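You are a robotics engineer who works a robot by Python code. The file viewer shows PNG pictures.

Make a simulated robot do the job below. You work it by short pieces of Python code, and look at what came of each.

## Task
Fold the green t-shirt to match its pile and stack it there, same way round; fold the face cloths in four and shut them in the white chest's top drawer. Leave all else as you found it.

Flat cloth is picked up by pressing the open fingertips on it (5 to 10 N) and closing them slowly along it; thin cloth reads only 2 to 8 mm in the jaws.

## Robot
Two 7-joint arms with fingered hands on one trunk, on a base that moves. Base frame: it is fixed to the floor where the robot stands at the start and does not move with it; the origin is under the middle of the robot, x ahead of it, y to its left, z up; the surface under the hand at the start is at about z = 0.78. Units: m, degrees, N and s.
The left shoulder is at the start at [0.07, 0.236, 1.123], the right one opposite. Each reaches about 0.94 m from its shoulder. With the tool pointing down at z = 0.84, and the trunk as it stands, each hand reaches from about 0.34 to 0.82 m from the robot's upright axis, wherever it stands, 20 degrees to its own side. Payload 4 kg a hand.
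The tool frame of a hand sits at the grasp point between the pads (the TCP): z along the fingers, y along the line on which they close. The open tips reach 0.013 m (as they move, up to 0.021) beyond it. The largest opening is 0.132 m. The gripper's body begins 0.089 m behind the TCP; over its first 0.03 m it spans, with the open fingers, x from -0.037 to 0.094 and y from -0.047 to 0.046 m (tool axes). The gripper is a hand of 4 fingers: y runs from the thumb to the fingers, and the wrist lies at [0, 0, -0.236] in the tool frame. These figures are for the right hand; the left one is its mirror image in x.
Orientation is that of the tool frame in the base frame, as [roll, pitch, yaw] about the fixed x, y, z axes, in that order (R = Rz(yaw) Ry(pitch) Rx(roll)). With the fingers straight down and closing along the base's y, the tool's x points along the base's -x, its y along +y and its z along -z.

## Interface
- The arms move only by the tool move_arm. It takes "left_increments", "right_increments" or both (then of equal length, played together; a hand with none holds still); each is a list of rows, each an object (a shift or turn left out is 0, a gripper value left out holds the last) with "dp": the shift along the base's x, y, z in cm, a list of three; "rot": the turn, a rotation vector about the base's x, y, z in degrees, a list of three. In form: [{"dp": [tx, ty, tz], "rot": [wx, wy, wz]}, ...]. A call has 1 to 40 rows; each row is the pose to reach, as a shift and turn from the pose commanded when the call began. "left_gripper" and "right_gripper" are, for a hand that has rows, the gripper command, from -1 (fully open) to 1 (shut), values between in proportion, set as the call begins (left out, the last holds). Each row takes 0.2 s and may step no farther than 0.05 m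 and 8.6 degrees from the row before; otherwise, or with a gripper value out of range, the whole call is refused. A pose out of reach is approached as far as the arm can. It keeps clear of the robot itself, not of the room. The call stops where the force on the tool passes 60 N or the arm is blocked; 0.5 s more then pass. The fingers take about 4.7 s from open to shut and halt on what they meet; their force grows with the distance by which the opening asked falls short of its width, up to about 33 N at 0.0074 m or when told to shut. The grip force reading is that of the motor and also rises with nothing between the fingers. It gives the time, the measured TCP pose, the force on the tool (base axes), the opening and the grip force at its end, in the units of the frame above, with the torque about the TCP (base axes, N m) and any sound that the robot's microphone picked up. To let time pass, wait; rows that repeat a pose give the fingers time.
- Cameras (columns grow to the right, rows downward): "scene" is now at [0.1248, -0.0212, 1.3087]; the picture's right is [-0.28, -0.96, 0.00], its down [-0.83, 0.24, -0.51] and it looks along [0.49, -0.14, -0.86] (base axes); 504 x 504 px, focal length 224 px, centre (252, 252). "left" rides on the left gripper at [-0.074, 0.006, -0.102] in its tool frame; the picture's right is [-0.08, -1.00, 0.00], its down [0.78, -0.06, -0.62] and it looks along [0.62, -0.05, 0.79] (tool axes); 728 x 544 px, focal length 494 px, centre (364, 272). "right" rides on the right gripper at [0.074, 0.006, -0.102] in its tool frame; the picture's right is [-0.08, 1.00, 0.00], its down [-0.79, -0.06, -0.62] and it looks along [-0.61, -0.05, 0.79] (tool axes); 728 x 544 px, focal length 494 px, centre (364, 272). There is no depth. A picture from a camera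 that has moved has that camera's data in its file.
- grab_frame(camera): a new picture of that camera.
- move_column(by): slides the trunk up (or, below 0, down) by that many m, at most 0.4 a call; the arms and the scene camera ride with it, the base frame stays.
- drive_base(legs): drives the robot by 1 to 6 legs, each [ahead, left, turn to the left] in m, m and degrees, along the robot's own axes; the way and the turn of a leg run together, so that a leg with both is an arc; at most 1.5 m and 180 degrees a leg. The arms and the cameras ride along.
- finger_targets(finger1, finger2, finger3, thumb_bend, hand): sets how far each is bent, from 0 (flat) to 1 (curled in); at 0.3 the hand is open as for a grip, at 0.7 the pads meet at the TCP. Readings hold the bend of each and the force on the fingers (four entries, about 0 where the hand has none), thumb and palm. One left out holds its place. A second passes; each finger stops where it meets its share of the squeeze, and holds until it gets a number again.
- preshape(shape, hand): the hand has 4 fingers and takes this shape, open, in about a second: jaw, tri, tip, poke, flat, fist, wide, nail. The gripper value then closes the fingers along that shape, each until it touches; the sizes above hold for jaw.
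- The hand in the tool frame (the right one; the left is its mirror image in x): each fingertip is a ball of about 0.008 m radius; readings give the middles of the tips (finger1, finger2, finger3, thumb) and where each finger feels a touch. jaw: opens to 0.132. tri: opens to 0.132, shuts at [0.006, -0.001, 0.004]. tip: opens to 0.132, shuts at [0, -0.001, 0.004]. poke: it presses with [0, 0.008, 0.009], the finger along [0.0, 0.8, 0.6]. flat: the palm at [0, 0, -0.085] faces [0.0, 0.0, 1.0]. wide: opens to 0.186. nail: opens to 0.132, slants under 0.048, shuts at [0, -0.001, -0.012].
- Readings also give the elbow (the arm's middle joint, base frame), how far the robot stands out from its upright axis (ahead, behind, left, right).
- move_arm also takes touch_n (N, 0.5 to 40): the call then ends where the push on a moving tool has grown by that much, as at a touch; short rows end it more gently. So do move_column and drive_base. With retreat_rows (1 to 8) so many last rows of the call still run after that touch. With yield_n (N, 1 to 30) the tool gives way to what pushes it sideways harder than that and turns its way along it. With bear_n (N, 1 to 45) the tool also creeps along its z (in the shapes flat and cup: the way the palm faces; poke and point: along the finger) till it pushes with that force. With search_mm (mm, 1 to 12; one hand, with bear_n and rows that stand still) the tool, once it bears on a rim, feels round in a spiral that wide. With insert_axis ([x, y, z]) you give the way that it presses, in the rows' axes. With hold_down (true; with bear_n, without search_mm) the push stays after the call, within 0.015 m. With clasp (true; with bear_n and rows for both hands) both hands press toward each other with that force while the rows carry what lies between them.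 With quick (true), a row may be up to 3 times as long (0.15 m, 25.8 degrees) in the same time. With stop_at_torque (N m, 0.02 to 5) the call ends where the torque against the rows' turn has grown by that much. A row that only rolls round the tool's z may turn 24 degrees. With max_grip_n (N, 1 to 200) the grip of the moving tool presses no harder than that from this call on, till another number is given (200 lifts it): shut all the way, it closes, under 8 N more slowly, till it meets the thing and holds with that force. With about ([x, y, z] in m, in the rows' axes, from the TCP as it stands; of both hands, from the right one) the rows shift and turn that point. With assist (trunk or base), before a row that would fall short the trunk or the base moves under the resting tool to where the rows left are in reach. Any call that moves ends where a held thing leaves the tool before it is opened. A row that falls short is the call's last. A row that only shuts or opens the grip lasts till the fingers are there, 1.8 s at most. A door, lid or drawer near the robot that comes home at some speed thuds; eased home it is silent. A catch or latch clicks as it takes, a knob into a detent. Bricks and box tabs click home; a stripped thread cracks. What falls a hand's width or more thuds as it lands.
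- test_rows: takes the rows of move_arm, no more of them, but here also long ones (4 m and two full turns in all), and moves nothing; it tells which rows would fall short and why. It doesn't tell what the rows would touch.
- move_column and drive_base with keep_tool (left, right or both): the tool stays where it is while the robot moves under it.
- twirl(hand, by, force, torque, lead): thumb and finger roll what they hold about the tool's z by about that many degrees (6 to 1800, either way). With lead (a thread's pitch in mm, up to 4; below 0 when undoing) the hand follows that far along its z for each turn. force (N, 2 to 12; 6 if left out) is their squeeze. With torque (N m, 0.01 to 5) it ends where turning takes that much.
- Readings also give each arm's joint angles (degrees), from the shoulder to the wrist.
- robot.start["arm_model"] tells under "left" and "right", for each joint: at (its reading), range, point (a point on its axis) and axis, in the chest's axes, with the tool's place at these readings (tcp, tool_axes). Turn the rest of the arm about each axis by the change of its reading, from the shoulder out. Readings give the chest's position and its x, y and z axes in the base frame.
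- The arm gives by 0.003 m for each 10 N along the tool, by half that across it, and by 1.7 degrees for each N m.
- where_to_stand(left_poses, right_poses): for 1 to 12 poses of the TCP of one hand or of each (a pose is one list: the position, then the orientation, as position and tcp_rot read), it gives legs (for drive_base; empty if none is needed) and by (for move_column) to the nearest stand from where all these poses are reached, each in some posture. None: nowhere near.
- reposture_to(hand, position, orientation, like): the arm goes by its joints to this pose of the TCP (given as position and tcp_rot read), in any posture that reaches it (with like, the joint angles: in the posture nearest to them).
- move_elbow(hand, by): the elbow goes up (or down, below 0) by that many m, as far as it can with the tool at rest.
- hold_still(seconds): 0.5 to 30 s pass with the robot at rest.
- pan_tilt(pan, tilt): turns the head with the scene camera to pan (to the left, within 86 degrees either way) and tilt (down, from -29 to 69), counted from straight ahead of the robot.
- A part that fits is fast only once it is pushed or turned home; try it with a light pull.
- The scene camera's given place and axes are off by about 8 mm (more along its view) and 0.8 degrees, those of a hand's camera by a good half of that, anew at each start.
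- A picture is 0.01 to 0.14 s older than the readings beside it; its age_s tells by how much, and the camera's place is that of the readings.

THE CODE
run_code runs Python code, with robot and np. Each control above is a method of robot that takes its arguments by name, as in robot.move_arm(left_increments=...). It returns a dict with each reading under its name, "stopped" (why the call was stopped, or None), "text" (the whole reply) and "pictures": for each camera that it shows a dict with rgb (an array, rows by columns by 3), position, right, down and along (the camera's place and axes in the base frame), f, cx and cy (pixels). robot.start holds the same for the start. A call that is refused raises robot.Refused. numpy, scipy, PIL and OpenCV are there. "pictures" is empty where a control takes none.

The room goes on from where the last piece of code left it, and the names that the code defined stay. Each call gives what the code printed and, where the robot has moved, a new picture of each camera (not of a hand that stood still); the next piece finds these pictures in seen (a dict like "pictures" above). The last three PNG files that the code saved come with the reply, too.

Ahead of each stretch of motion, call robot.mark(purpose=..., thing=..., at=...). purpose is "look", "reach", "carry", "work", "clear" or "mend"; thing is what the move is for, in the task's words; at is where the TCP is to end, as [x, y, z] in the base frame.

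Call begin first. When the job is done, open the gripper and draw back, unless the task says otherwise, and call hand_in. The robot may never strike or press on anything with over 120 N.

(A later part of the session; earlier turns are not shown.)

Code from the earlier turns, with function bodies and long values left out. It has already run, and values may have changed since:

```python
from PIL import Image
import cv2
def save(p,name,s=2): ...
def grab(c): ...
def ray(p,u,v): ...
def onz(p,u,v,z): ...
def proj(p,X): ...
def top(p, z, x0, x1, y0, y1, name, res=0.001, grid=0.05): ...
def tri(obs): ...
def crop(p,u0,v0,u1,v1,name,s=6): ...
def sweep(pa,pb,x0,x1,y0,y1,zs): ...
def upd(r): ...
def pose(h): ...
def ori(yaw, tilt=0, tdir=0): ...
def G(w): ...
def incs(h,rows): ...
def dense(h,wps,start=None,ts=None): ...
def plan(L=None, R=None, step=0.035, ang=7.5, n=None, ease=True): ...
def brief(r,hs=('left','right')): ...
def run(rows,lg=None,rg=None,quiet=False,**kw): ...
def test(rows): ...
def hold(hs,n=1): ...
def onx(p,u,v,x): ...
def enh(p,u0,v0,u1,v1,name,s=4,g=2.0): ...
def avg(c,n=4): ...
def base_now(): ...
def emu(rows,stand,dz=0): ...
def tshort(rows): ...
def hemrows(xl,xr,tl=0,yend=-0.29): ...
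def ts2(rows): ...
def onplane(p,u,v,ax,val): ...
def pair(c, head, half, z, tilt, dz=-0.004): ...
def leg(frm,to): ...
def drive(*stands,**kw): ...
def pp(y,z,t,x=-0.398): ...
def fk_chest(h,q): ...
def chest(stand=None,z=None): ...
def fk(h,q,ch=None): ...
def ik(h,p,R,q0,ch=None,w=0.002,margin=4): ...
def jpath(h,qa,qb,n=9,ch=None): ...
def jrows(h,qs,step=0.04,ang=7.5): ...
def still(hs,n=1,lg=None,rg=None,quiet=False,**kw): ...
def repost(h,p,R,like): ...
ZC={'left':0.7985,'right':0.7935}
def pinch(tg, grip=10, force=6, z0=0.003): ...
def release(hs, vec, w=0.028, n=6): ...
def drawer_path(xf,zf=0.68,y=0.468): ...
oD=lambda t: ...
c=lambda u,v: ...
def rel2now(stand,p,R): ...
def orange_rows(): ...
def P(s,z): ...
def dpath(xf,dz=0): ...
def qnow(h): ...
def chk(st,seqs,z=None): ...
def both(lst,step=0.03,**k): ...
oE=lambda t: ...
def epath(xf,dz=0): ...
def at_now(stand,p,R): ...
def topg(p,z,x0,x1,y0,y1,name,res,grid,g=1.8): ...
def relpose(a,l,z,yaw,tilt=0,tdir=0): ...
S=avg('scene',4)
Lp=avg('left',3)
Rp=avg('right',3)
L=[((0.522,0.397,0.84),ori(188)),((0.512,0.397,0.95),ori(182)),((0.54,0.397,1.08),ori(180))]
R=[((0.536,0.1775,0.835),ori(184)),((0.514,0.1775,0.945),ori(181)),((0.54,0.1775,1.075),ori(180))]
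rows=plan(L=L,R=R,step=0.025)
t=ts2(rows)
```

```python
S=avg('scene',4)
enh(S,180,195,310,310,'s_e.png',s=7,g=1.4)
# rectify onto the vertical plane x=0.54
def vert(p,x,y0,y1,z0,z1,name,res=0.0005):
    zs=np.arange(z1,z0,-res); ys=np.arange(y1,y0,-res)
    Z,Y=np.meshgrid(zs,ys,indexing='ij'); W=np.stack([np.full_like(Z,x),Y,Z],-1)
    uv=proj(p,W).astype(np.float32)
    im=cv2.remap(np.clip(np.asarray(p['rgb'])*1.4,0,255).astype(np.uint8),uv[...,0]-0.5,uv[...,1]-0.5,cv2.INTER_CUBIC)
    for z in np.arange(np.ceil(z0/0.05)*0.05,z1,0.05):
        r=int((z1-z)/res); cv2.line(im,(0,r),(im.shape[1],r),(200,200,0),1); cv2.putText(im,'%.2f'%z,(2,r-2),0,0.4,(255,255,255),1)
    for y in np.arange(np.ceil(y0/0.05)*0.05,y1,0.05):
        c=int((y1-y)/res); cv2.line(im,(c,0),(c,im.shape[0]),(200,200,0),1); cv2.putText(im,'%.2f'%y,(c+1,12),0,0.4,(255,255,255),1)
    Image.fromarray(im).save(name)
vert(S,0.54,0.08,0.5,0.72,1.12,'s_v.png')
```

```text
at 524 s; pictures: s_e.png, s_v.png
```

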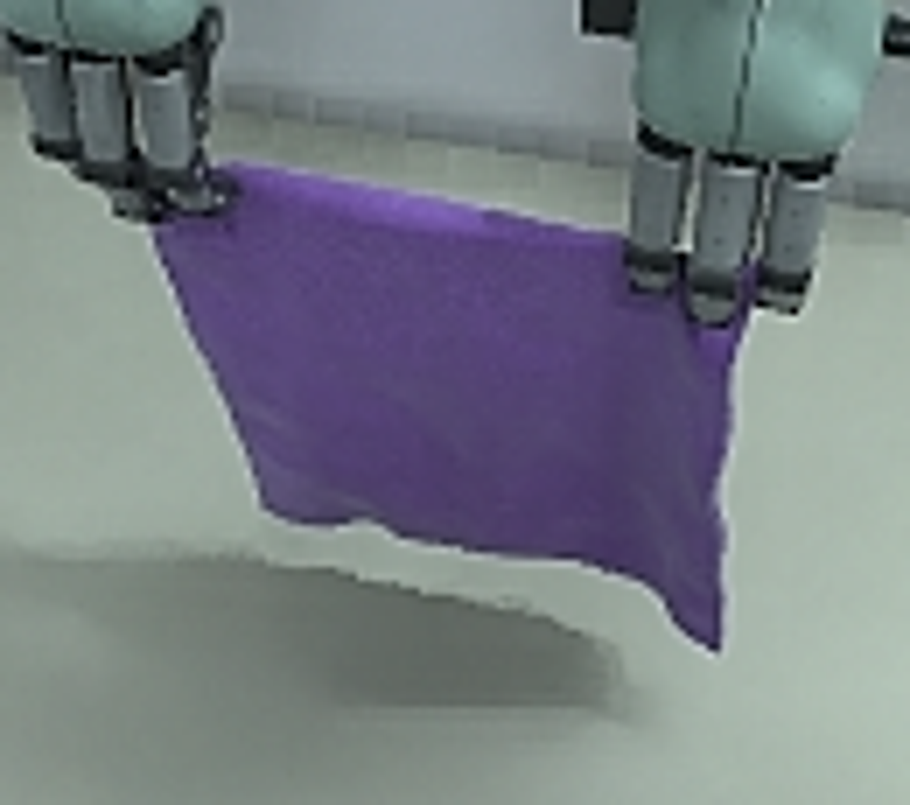

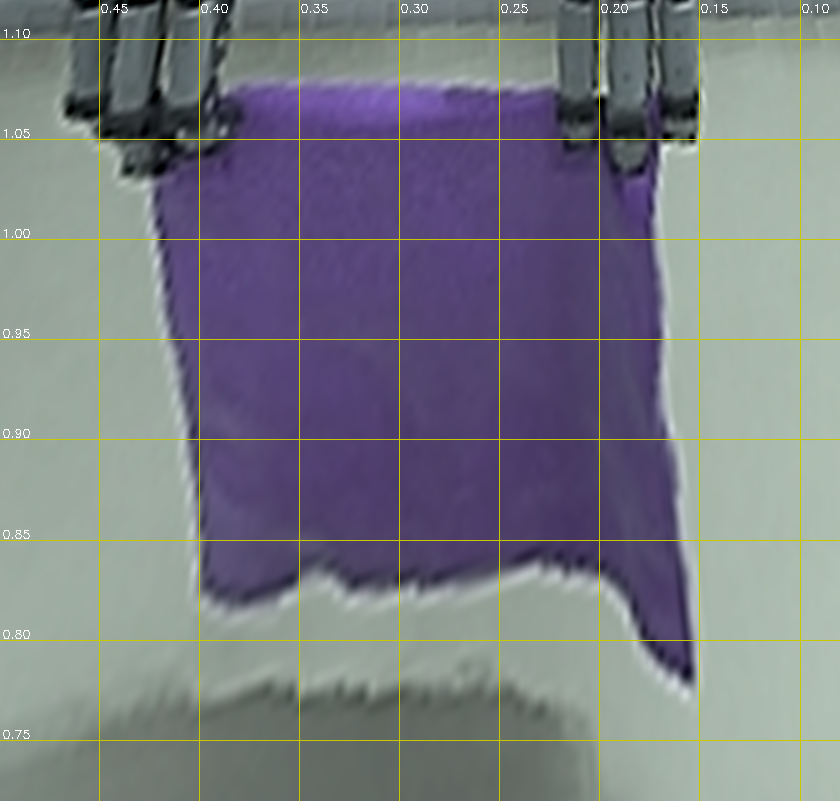

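```python
Lp=avg('left',2); Rp=avg('right',2); S=avg('scene',2)
enh(Rp,200,0,560,270,'r_e.png',s=3,g=1.8); enh(Lp,200,0,560,270,'l_e.png',s=3,g=1.8)
for p in (Rp,Lp,S): print(p['position'])
```

```text
[0.5328 0.1031 1.1741]
[0.5337 0.471  1.1803]
[0.1278 0.1664 1.5082]
at 525 s; pictures: r_e.png, l_e.png
```

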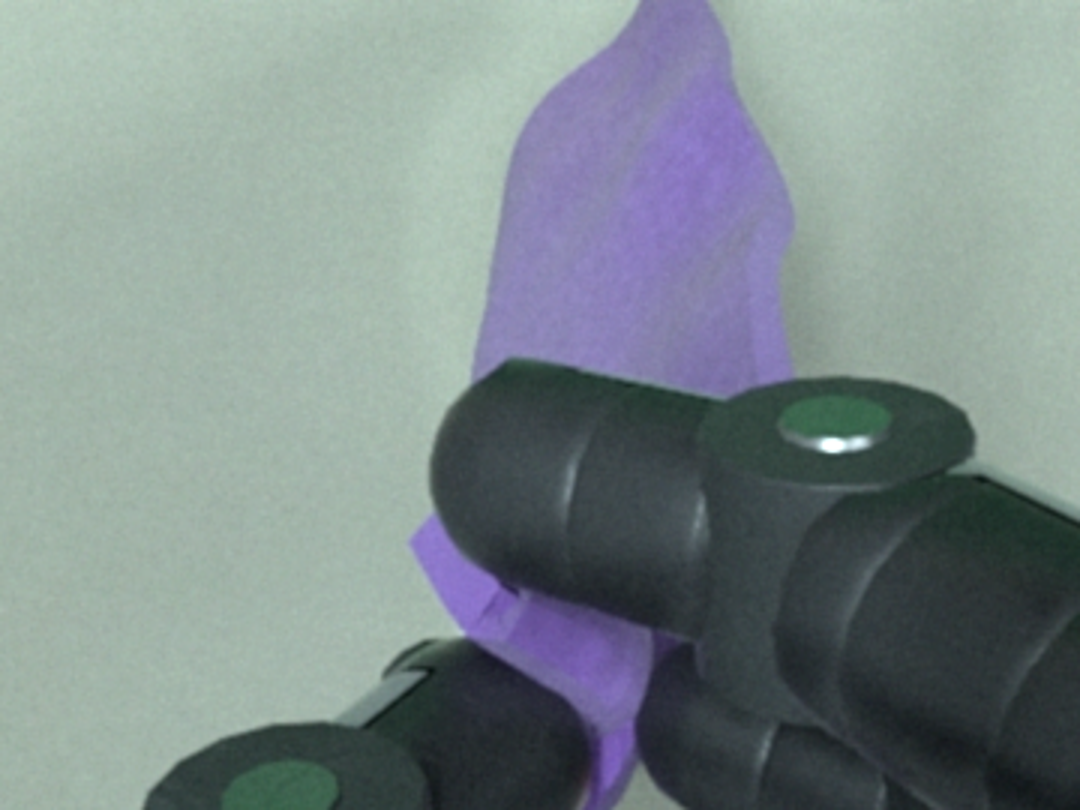

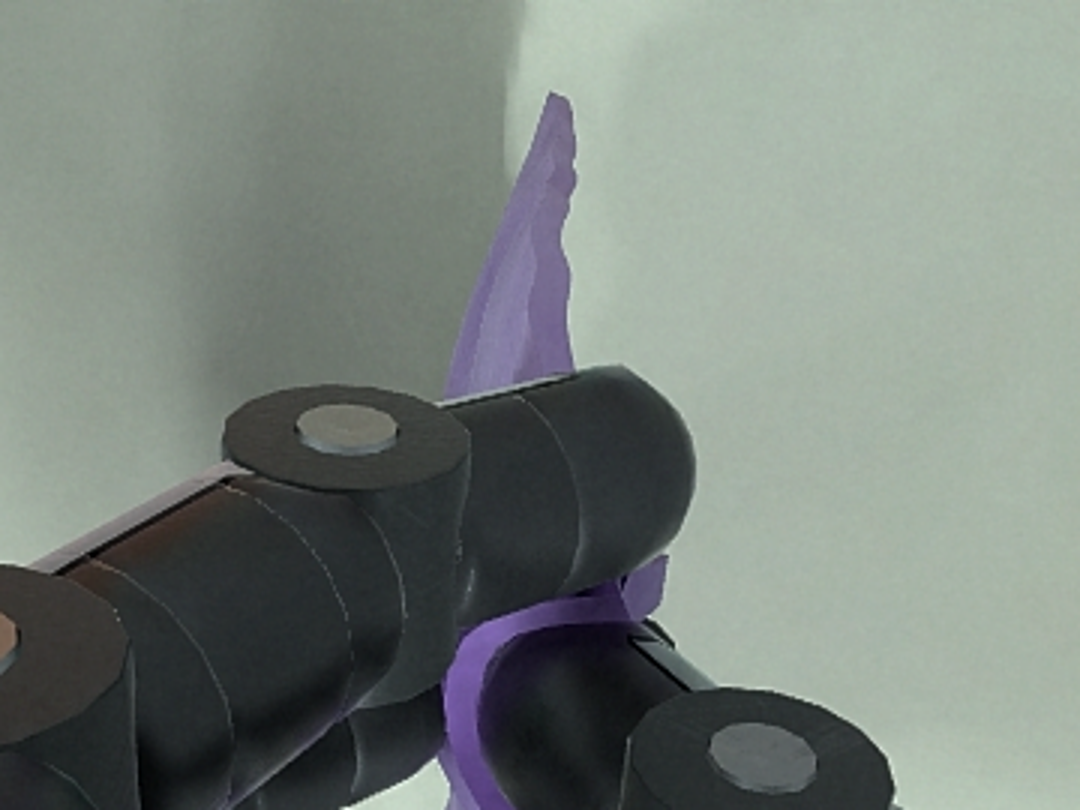

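```python
robot.mark(purpose='work',thing='face cloths (purple)',at=[0.345,0.397,0.90])
PL=np.array([0.0,0.397,0.002]); PR=np.array([0.0,0.1775,-0.002])
o=ori(180)
rows=both([((0.538,0,1.05),o),((0.515,0,1.025),o),((0.47,0,0.995),o),((0.405,0,0.942),o),((0.345,0,0.90),o)],step=0.016)
t=ts2(rows); print(t,len(rows['left']))
if 'every row' in t:
    r=run(rows)
    S=avg('scene',4); topg(S,0.782,0.2,0.7,0.0,0.55,'s_top.png',0.0007,0.05,1.3)
```

```text
every row is in reach 19
t 529.2 stopped: None base [-0.0085, 0.1415, 4.2]
  left [0.3445, 0.3973, 0.9024] [179.8, 0.1, -90.1] F [0.5, -0.5, -0.6] w 0.0 g 9.0 ff [0.1, 0.0, 0.0, 0.1, 0.0, 0.1] q [99.2, 48.8, -122.9, 130.3, -66.1, -11.6, -16.9]
  right [0.3446, 0.1773, 0.8986] [-179.9, 0.2, -90.1] F [-0.1, 0.8, 0.0] w 0.0007 g 9.7 ff [0.0, 0.0, 0.0, 0.0, 0.0, 0.0] q [97.3, 4.2, -116.7, 116.1, -63.1, -4.9, 23.3]
  >> left joints allow a turn about the tool's z of: [150.0, -190.0]
  >> right joints allow a turn about the tool's z of: [150.0, -210.0]
at 529 s; pictures: scene, right, left, s_top.png
```

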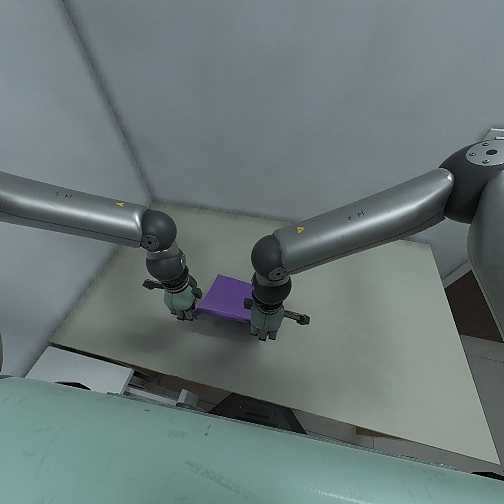

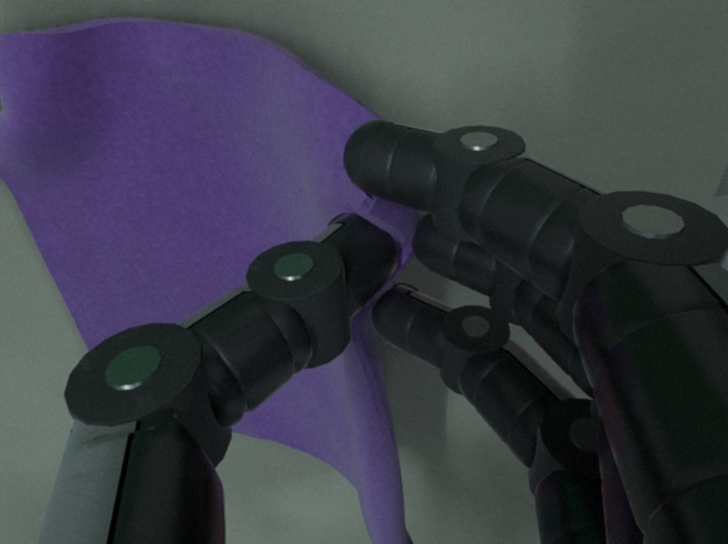

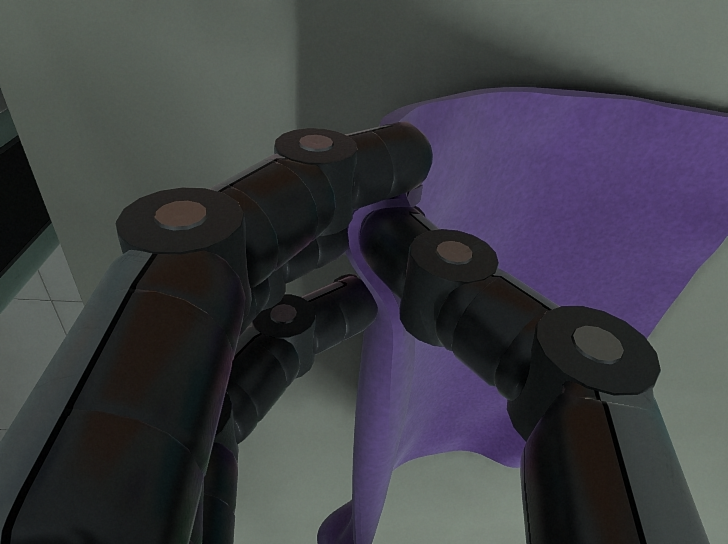

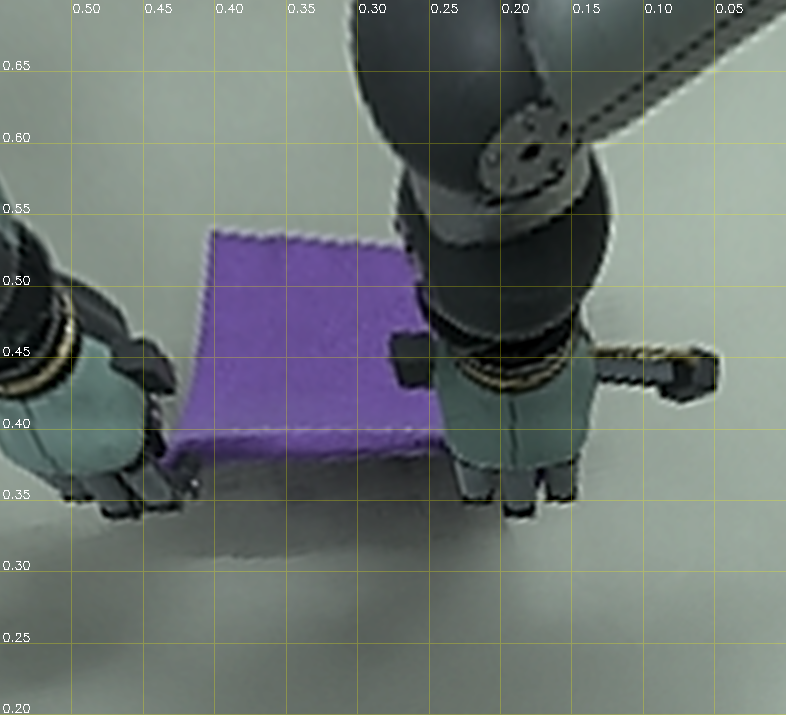

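```python
Lp=avg('left',3); Rp=avg('right',3)
topg(Lp,0.786,0.3,0.6,0.08,0.48,'l_top.png',0.0005,0.05,1.5)
topg(Rp,0.781,0.3,0.6,0.08,0.48,'r_top.png',0.0005,0.05,1.8)
enh(Rp,0,0,364,272,'r_e.png',s=3,g=2.2)
```

```text
at 529 s; pictures: l_top.png, r_top.png, r_e.png
```

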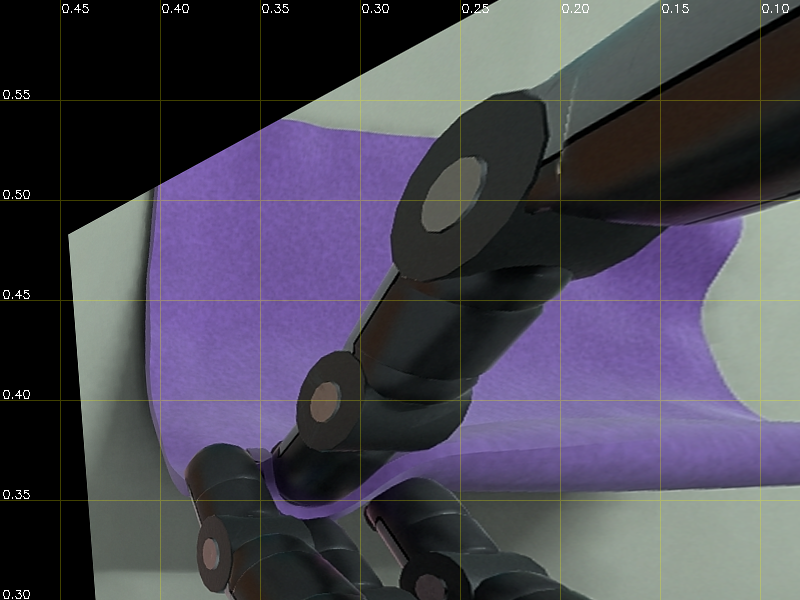

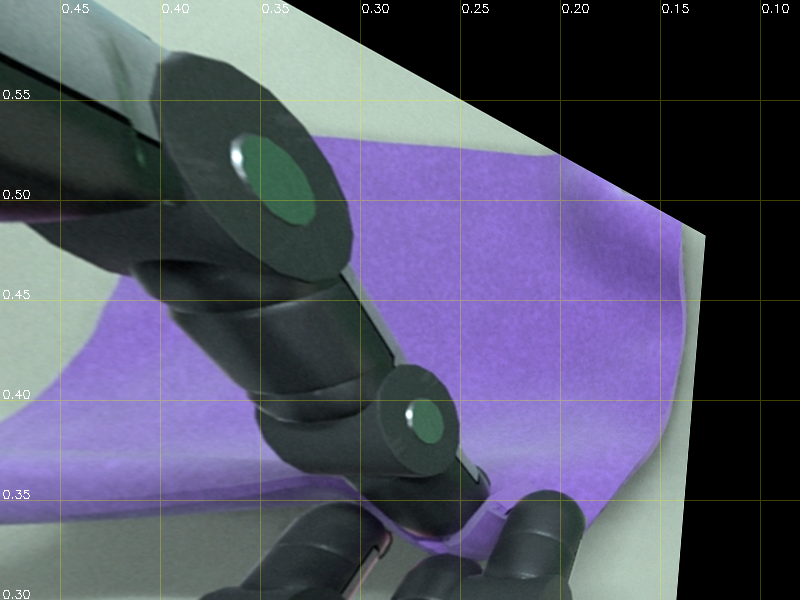

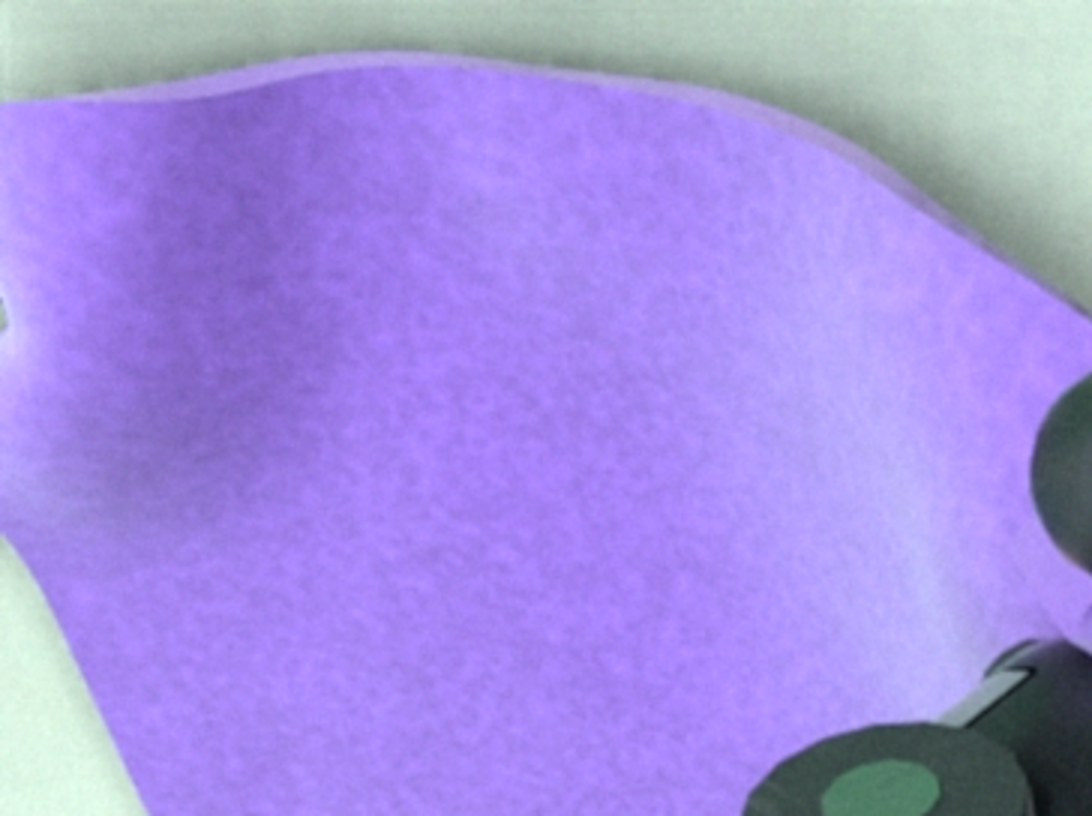

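```python
robot.mark(purpose='work',thing='face cloths (purple)',at=[0.42,0.393,0.90])
L=[((0.385,0.395,0.905),ori(179,2,180)),((0.42,0.393,0.90),ori(178,5,180))]
R=[((0.38,0.1755,0.901),ori(179,2,180)),((0.41,0.1735,0.896),ori(178,5,180))]
rows=plan(L=L,R=R,step=0.018); t=ts2(rows); print(t)
if 'every row' in t:
    r=run(rows)
    Lp=avg('left',3); Rp=avg('right',3)
    topg(Lp,0.786,0.3,0.6,0.08,0.48,'l_top.png',0.0005,0.05,1.5)
    topg(Rp,0.781,0.3,0.6,0.08,0.48,'r_top.png',0.0005,0.05,1.8)
```

```text
every row is in reach
t 530.7 stopped: None base [-0.0085, 0.1415, 4.2]
  left [0.4204, 0.3927, 0.8995] [175.2, -0.4, -91.6] F [0.0, -0.1, -1.2] w 0.0 g 9.5 ff [0.0, 0.1, 0.0, 0.0, 0.0, 0.1] q [98.0, 41.4, -119.9, 111.9, -66.8, 0.9, -27.5]
  right [0.4104, 0.1743, 0.896] [175.0, -0.3, -92.1] F [-0.2, 0.8, -0.2] w 0.0007 g 9.0 ff [0.1, 0.1, 0.0, 0.1, 0.0, 0.1] q [96.8, 7.2, -117.4, 102.5, -62.1, 5.8, 10.2]
  >> left joints allow a turn about the tool's z of: [150.0, -200.0]
  >> right joints allow a turn about the tool's z of: [170.0, -200.0]
at 531 s; pictures: scene, right, left, l_top.png, r_top.png
```

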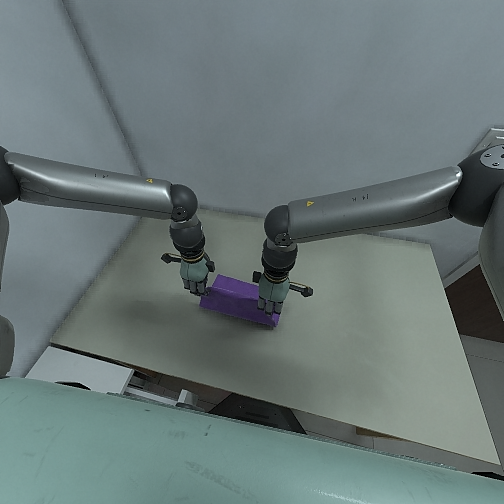

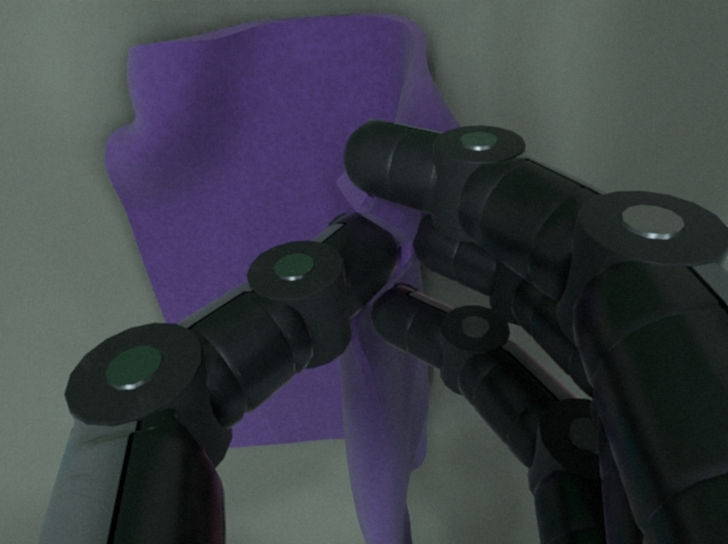

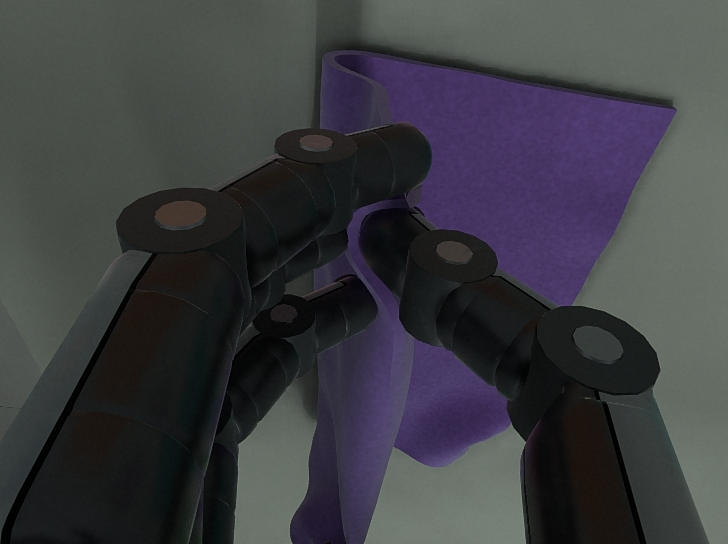

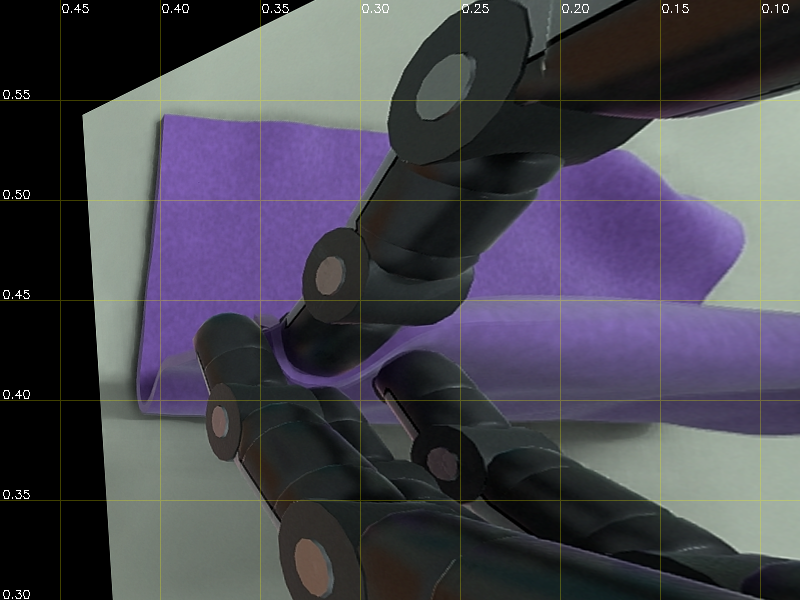

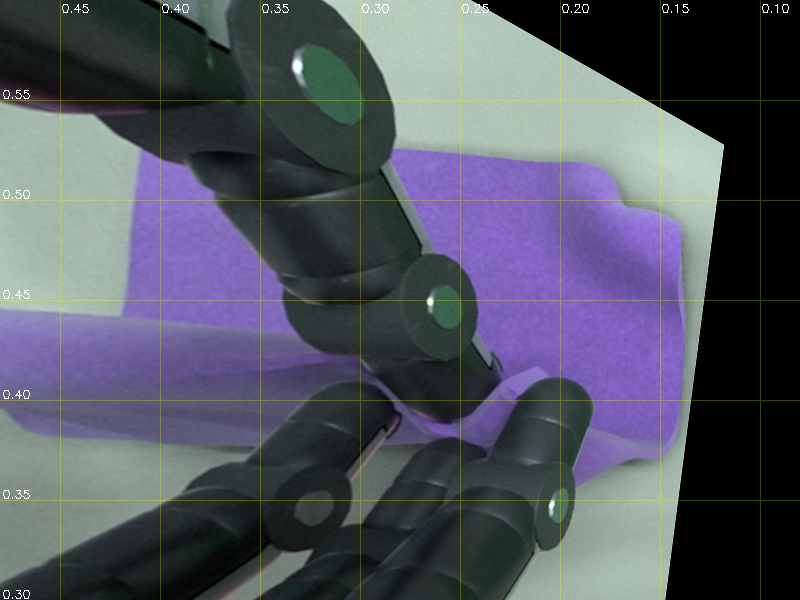

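```python
robot.mark(purpose='mend',thing='face cloths (purple)',at=[0.295,0.388,0.95])
L=[((0.385,0.392,0.925),ori(179,2,180)),((0.35,0.392,0.95),ori(180))]
R=[((0.38,0.1725,0.921),ori(179,2,180)),((0.347,0.1725,0.946),ori(180))]
rows=plan(L=L,R=R,step=0.025); t=ts2(rows); print(t)
if 'every row' in t:
    r=run(rows)
    r=upd(robot.drive_base(legs=[[-0.055,0,0]])); brief(r)
    Lp=avg('left',3); Rp=avg('right',3)
    topg(Lp,0.786,0.25,0.55,0.08,0.48,'l_top.png',0.0005,0.05,1.5)
    topg(Rp,0.781,0.25,0.55,0.08,0.48,'r_top.png',0.0005,0.05,1.8)
```

```text
every row is in reach
t 532.5 stopped: None base [-0.0085, 0.1415, 4.2]
  left [0.3499, 0.392, 0.9498] [179.8, -0.1, -90.0] F [0.0, -0.9, -1.0] w 0.0 g 8.9 ff [0.0, 0.1, 0.1, 0.0, 0.0, 0.0] q [104.4, 49.6, -118.4, 133.5, -71.0, -4.9, -13.4]
  right [0.3474, 0.172, 0.9457] [-179.8, 0.1, -90.1] F [-0.3, 1.2, -0.7] w 0.0 g 9.2 ff [0.0, 0.0, 0.0, 0.0, 0.0, 0.0] q [102.7, 6.6, -112.6, 120.2, -65.6, 0.2, 25.4]
  >> left joints allow a turn about the tool's z of: [160.0, -180.0]
  >> right joints allow a turn about the tool's z of: [150.0, -210.0]
t 534.0 stopped: None base [-0.0659, 0.1376, 4.2]
  left [0.2921, 0.3881, 0.9509] [179.9, -0.1, -90.0] F [0.0, -0.8, -0.7] w 0.0 g 8.7 ff [0.0, 0.0, 0.1, 0.0, 0.0, 0.0] q [104.5, 49.6, -118.4, 133.5, -71.1, -4.8, -13.4]
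  right [0.2895, 0.1681, 0.9468] [-179.8, 0.1, -90.0] F [-0.3, 1.5, -0.8] w 0.0 g 9.0 ff [0.1, 0.0, 0.1, 0.0, 0.0, 0.0] q [102.7, 6.6, -112.5, 120.2, -65.6, 0.3, 25.4]
at 534 s; pictures: scene, right, left, l_top.png, r_top.png
```

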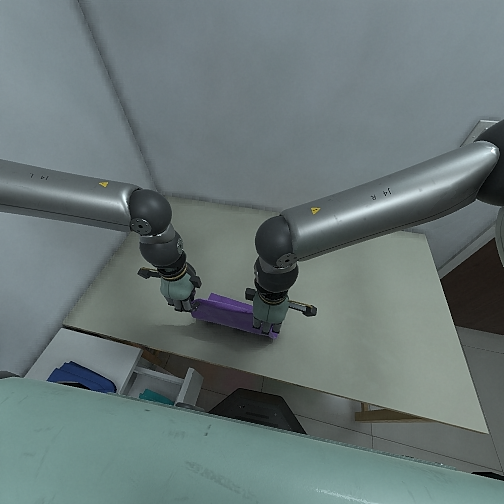

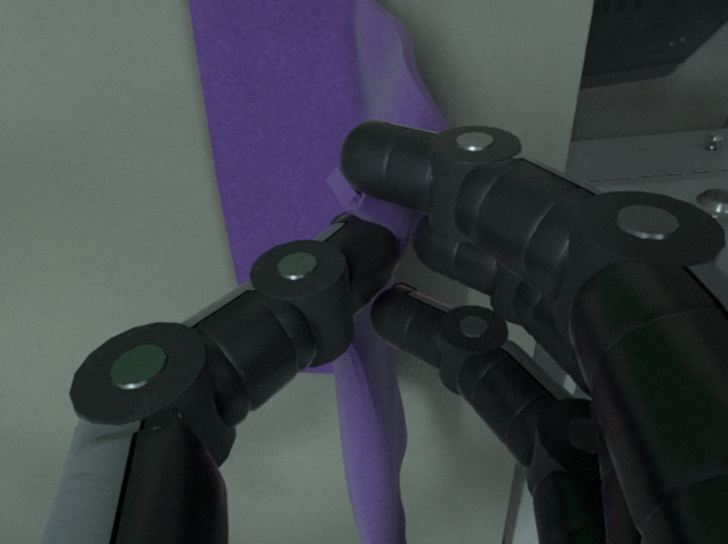

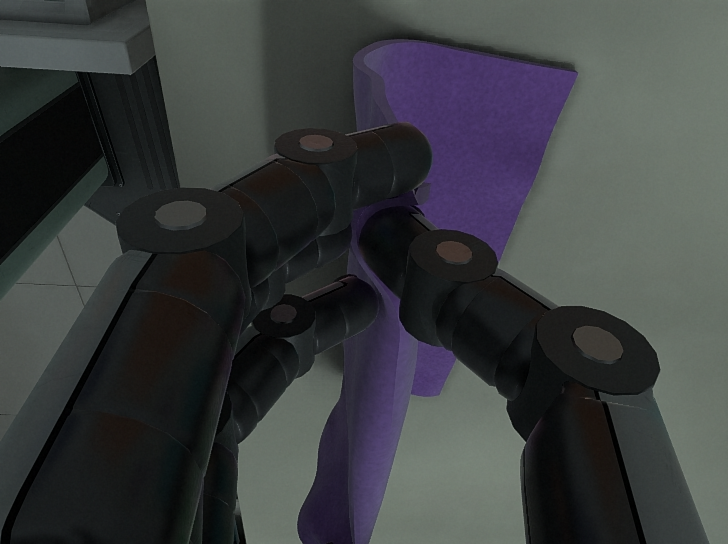

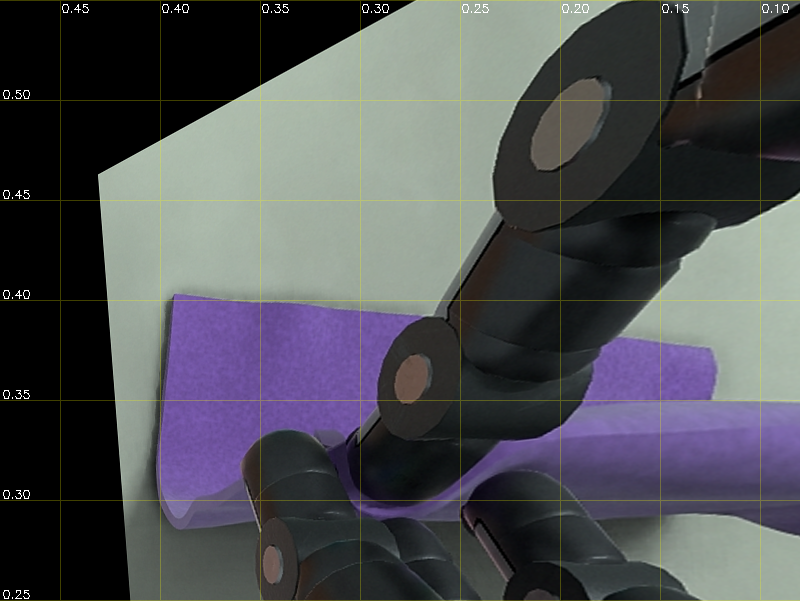

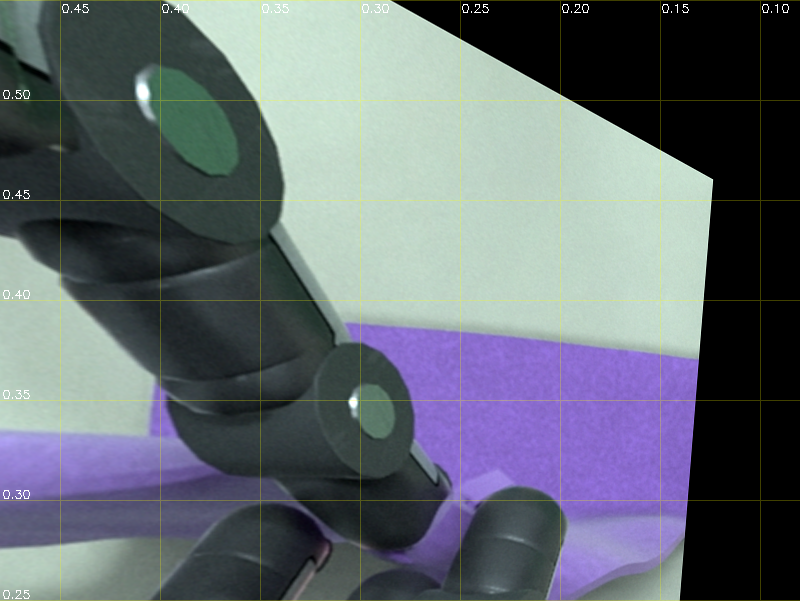

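```python
robot.mark(purpose='work',thing='face cloths (purple)',at=[0.335,0.375,0.846])
r=upd(robot.drive_base(legs=[[-0.09,0,0]],keep_tool='both')); brief(r)
th=-5.8; nrm=np.array([np.cos(np.radians(th)),np.sin(np.radians(th)),0]); tan=np.array([-nrm[1],nrm[0],0])
# points on the lower far edge under each hand (own frames)
EL=np.array([0.403,0.393,0])-0.024*tan
ER=np.array([0.370,0.126,0])+0.0245*tan
print(EL,ER,np.linalg.norm(EL-ER))
def fw(lst):
    L=[(EL+nrm*a+[0,0,z+0.002],ori(180+y,t,180+th)) for a,z,t,y in lst]
    R=[(ER+nrm*a+[0,0,z-0.002],ori(180+y,t,180+th)) for a,z,t,y in lst]
    return L,R
L,R=fw([(-0.135,0.915,1,-4),(-0.128,0.893,4,th),(-0.083,0.877,11,th),(-0.056,0.845,17,th)])
for a in L+R: print(np.round(a[0],3))
rows=plan(L=L,R=R,step=0.014); print(ts2(rows),len(rows['left']))
Lp=avg('left',3); Rp=avg('right',3)
topg(Lp,0.786,0.15,0.45,0.08,0.48,'l_top.png',0.0005,0.05,1.5)
topg(Rp,0.781,0.15,0.45,0.08,0.48,'r_top.png',0.0005,0.05,1.8)
```

```text
t 536.4 stopped: None base [-0.1539, 0.1294, 4.2]
  left [0.2934, 0.388, 0.9503] [179.7, -0.1, -90.1] F [0.2, -0.8, -0.9] w 0.0 g 9.2 ff [0.0, 0.1, 0.0, 0.0, 0.0, 0.0] q [104.0, 44.1, -117.6, 115.6, -69.7, 1.6, -24.9]
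  right [0.2915, 0.1681, 0.9463] [-179.9, 0.1, -90.1] F [-0.3, 1.5, -0.4] w 0.0 g 8.3 ff [0.0, 0.0, 0.1, 0.0, 0.0, 0.0] q [102.7, 7.8, -114.5, 104.6, -64.9, 6.3, 9.7]
[0.40057465 0.36912286 0.        ] [0.37247588 0.15037458 0.        ] 0.22054558103657532
[0.266 0.383 0.917]
[0.273 0.382 0.895]
[0.318 0.378 0.879]
[0.345 0.375 0.847]
[0.238 0.164 0.913]
[0.245 0.163 0.891]
[0.29  0.159 0.875]
[0.317 0.156 0.843]
every row is in reach 15
at 536 s; pictures: scene, l_top.png, r_top.png
```

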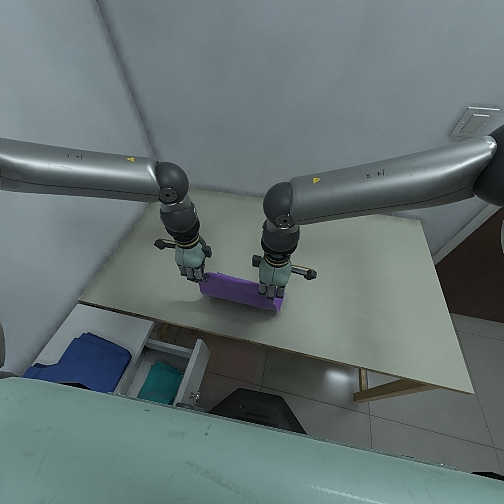

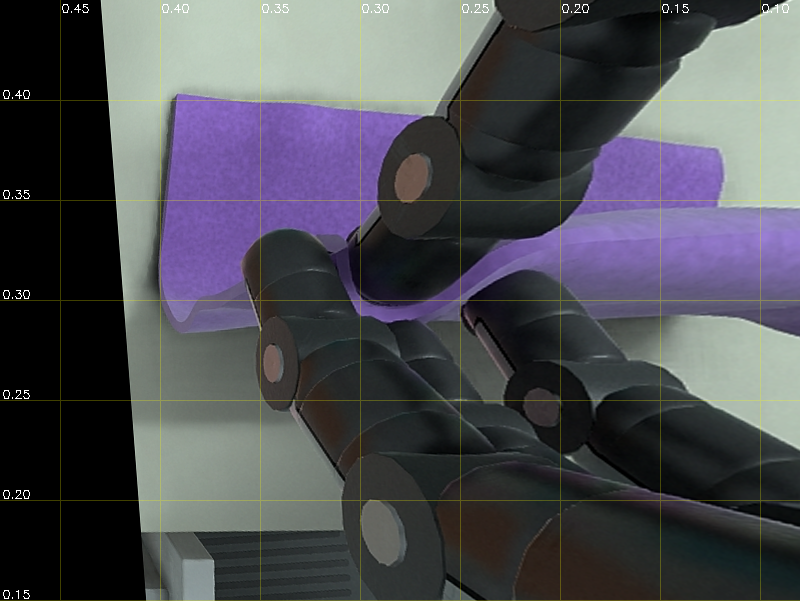

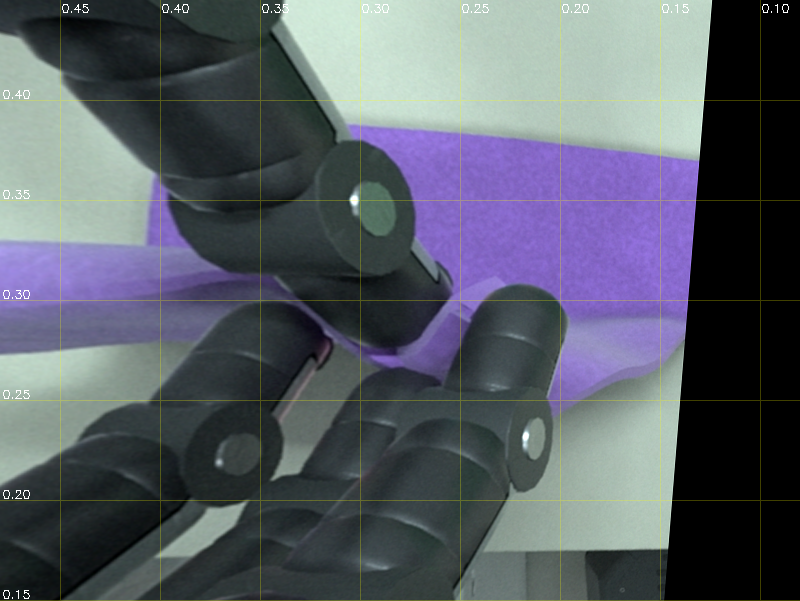

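```python
r=run(rows)
Lp=avg('left',3); Rp=avg('right',3)
topg(Lp,0.786,0.18,0.45,0.2,0.46,'l_top.png',0.0004,0.05,1.5)
topg(Rp,0.781,0.18,0.45,0.06,0.32,'r_top.png',0.0004,0.05,1.8)
```

```text
t 539.7 stopped: None base [-0.1537, 0.1294, 4.2]
  left [0.3454, 0.3742, 0.8471] [163.0, 0.1, -95.9] F [-0.1, -1.3, -0.5] w 0.0 g 8.7 ff [0.0, 0.0, 0.0, 0.0, 0.0, 0.0] q [90.2, 21.8, -123.6, 75.5, -69.8, 19.8, -47.0]
  right [0.3168, 0.1564, 0.8425] [163.0, 0.2, -95.7] F [0.2, 1.3, -0.4] w 0.0 g 8.6 ff [0.0, 0.1, 0.0, 0.0, 0.0, 0.1] q [89.4, 4.3, -122.3, 77.3, -59.5, 22.9, -5.7]
  >> left joints allow a turn about the tool's z of: [130.0, -220.0]
  >> right joints allow a turn about the tool's z of: [190.0, -180.0]
at 540 s; pictures: scene, right, left, l_top.png, r_top.png
```

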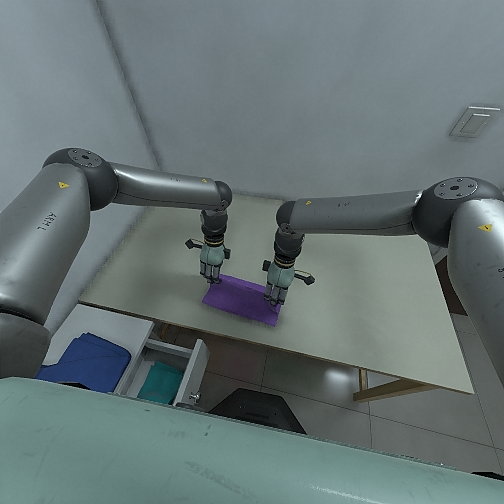

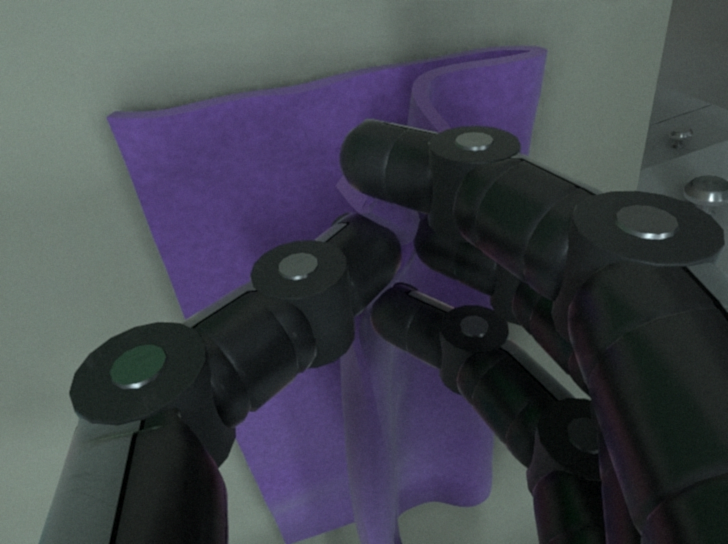

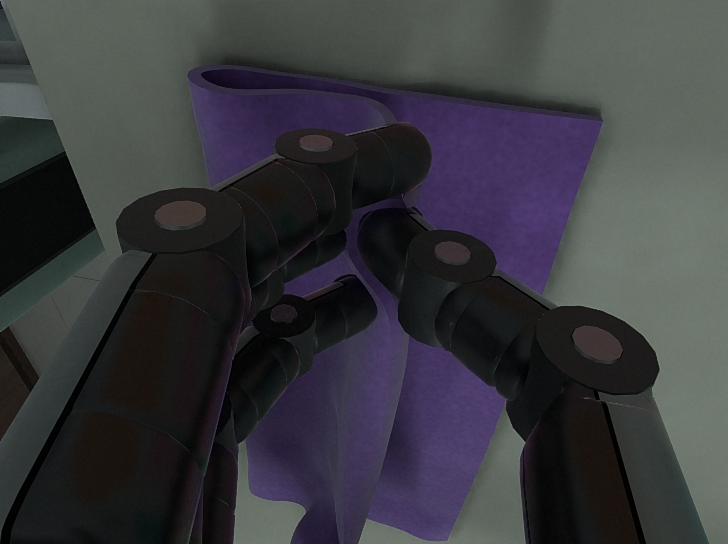

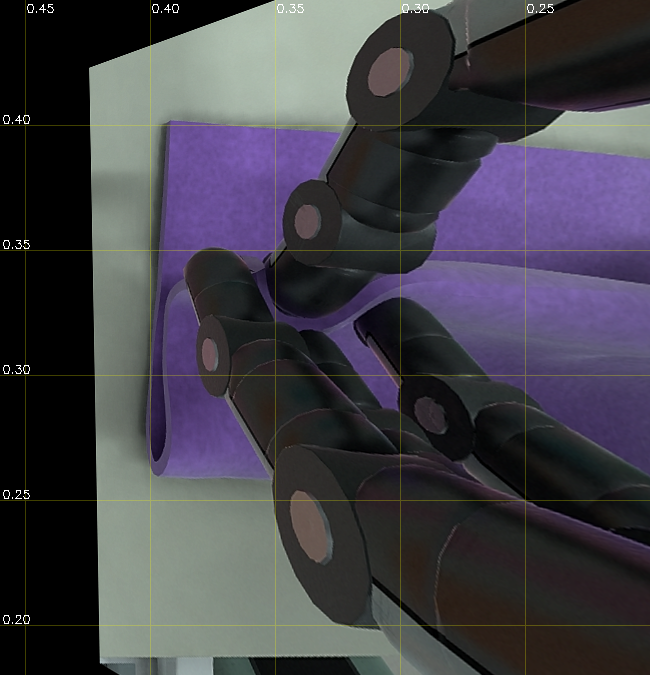

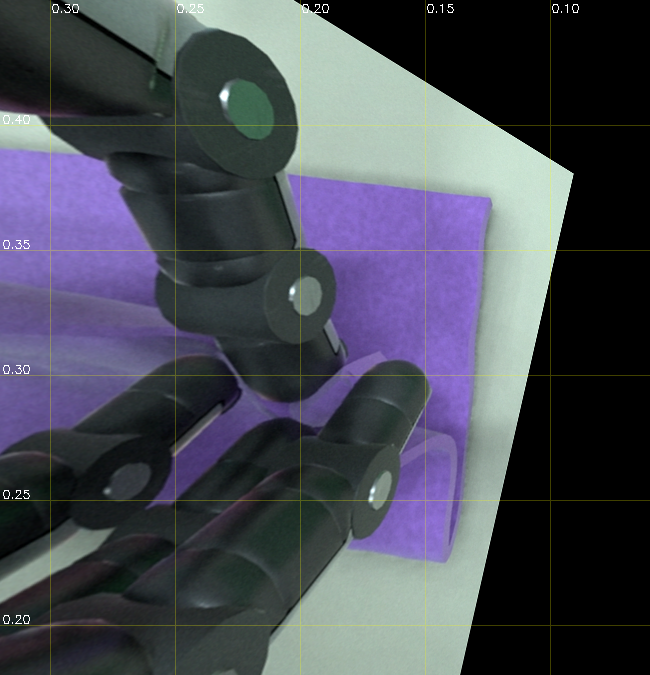

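```python
robot.mark(purpose='work',thing='face cloths (purple)',at=[0.365,0.372,0.809])
EL=np.array([0.402,0.392,0])-0.024*tan; ER=np.array([0.371,0.124,0])+0.0245*tan
L,R=fw([(-0.039,0.843,19,th)])
rows=plan(L=L,R=R,step=0.008); r=run(rows)
Lp=avg('left',3); Rp=avg('right',3)
topg(Lp,0.786,0.18,0.45,0.2,0.46,'l_top.png',0.0004,0.05,1.5)
topg(Rp,0.781,0.18,0.45,0.06,0.32,'r_top.png',0.0004,0.05,1.8)
```

```text
t 541.0 stopped: None base [-0.1537, 0.1294, 4.2]
  left [0.361, 0.3713, 0.8451] [161.1, -0.3, -95.9] F [0.2, -1.9, -1.0] w 0.0 g 9.1 ff [0.1, 0.1, 0.0, 0.0, 0.0, 0.0] q [89.2, 17.5, -125.1, 67.0, -71.3, 24.8, -51.2]
  right [0.3351, 0.1517, 0.8413] [160.9, -0.4, -95.7] F [0.0, 2.2, -0.9] w 0.0 g 8.8 ff [0.1, 0.0, 0.0, 0.0, 0.0, 0.0] q [88.9, 1.9, -124.3, 69.7, -60.7, 28.8, -10.2]
  >> left joints allow a turn about the tool's z of: [130.0, -230.0]
  >> right joints allow a turn about the tool's z of: [190.0, -180.0]
at 541 s; pictures: scene, right, left, l_top.png, r_top.png
```

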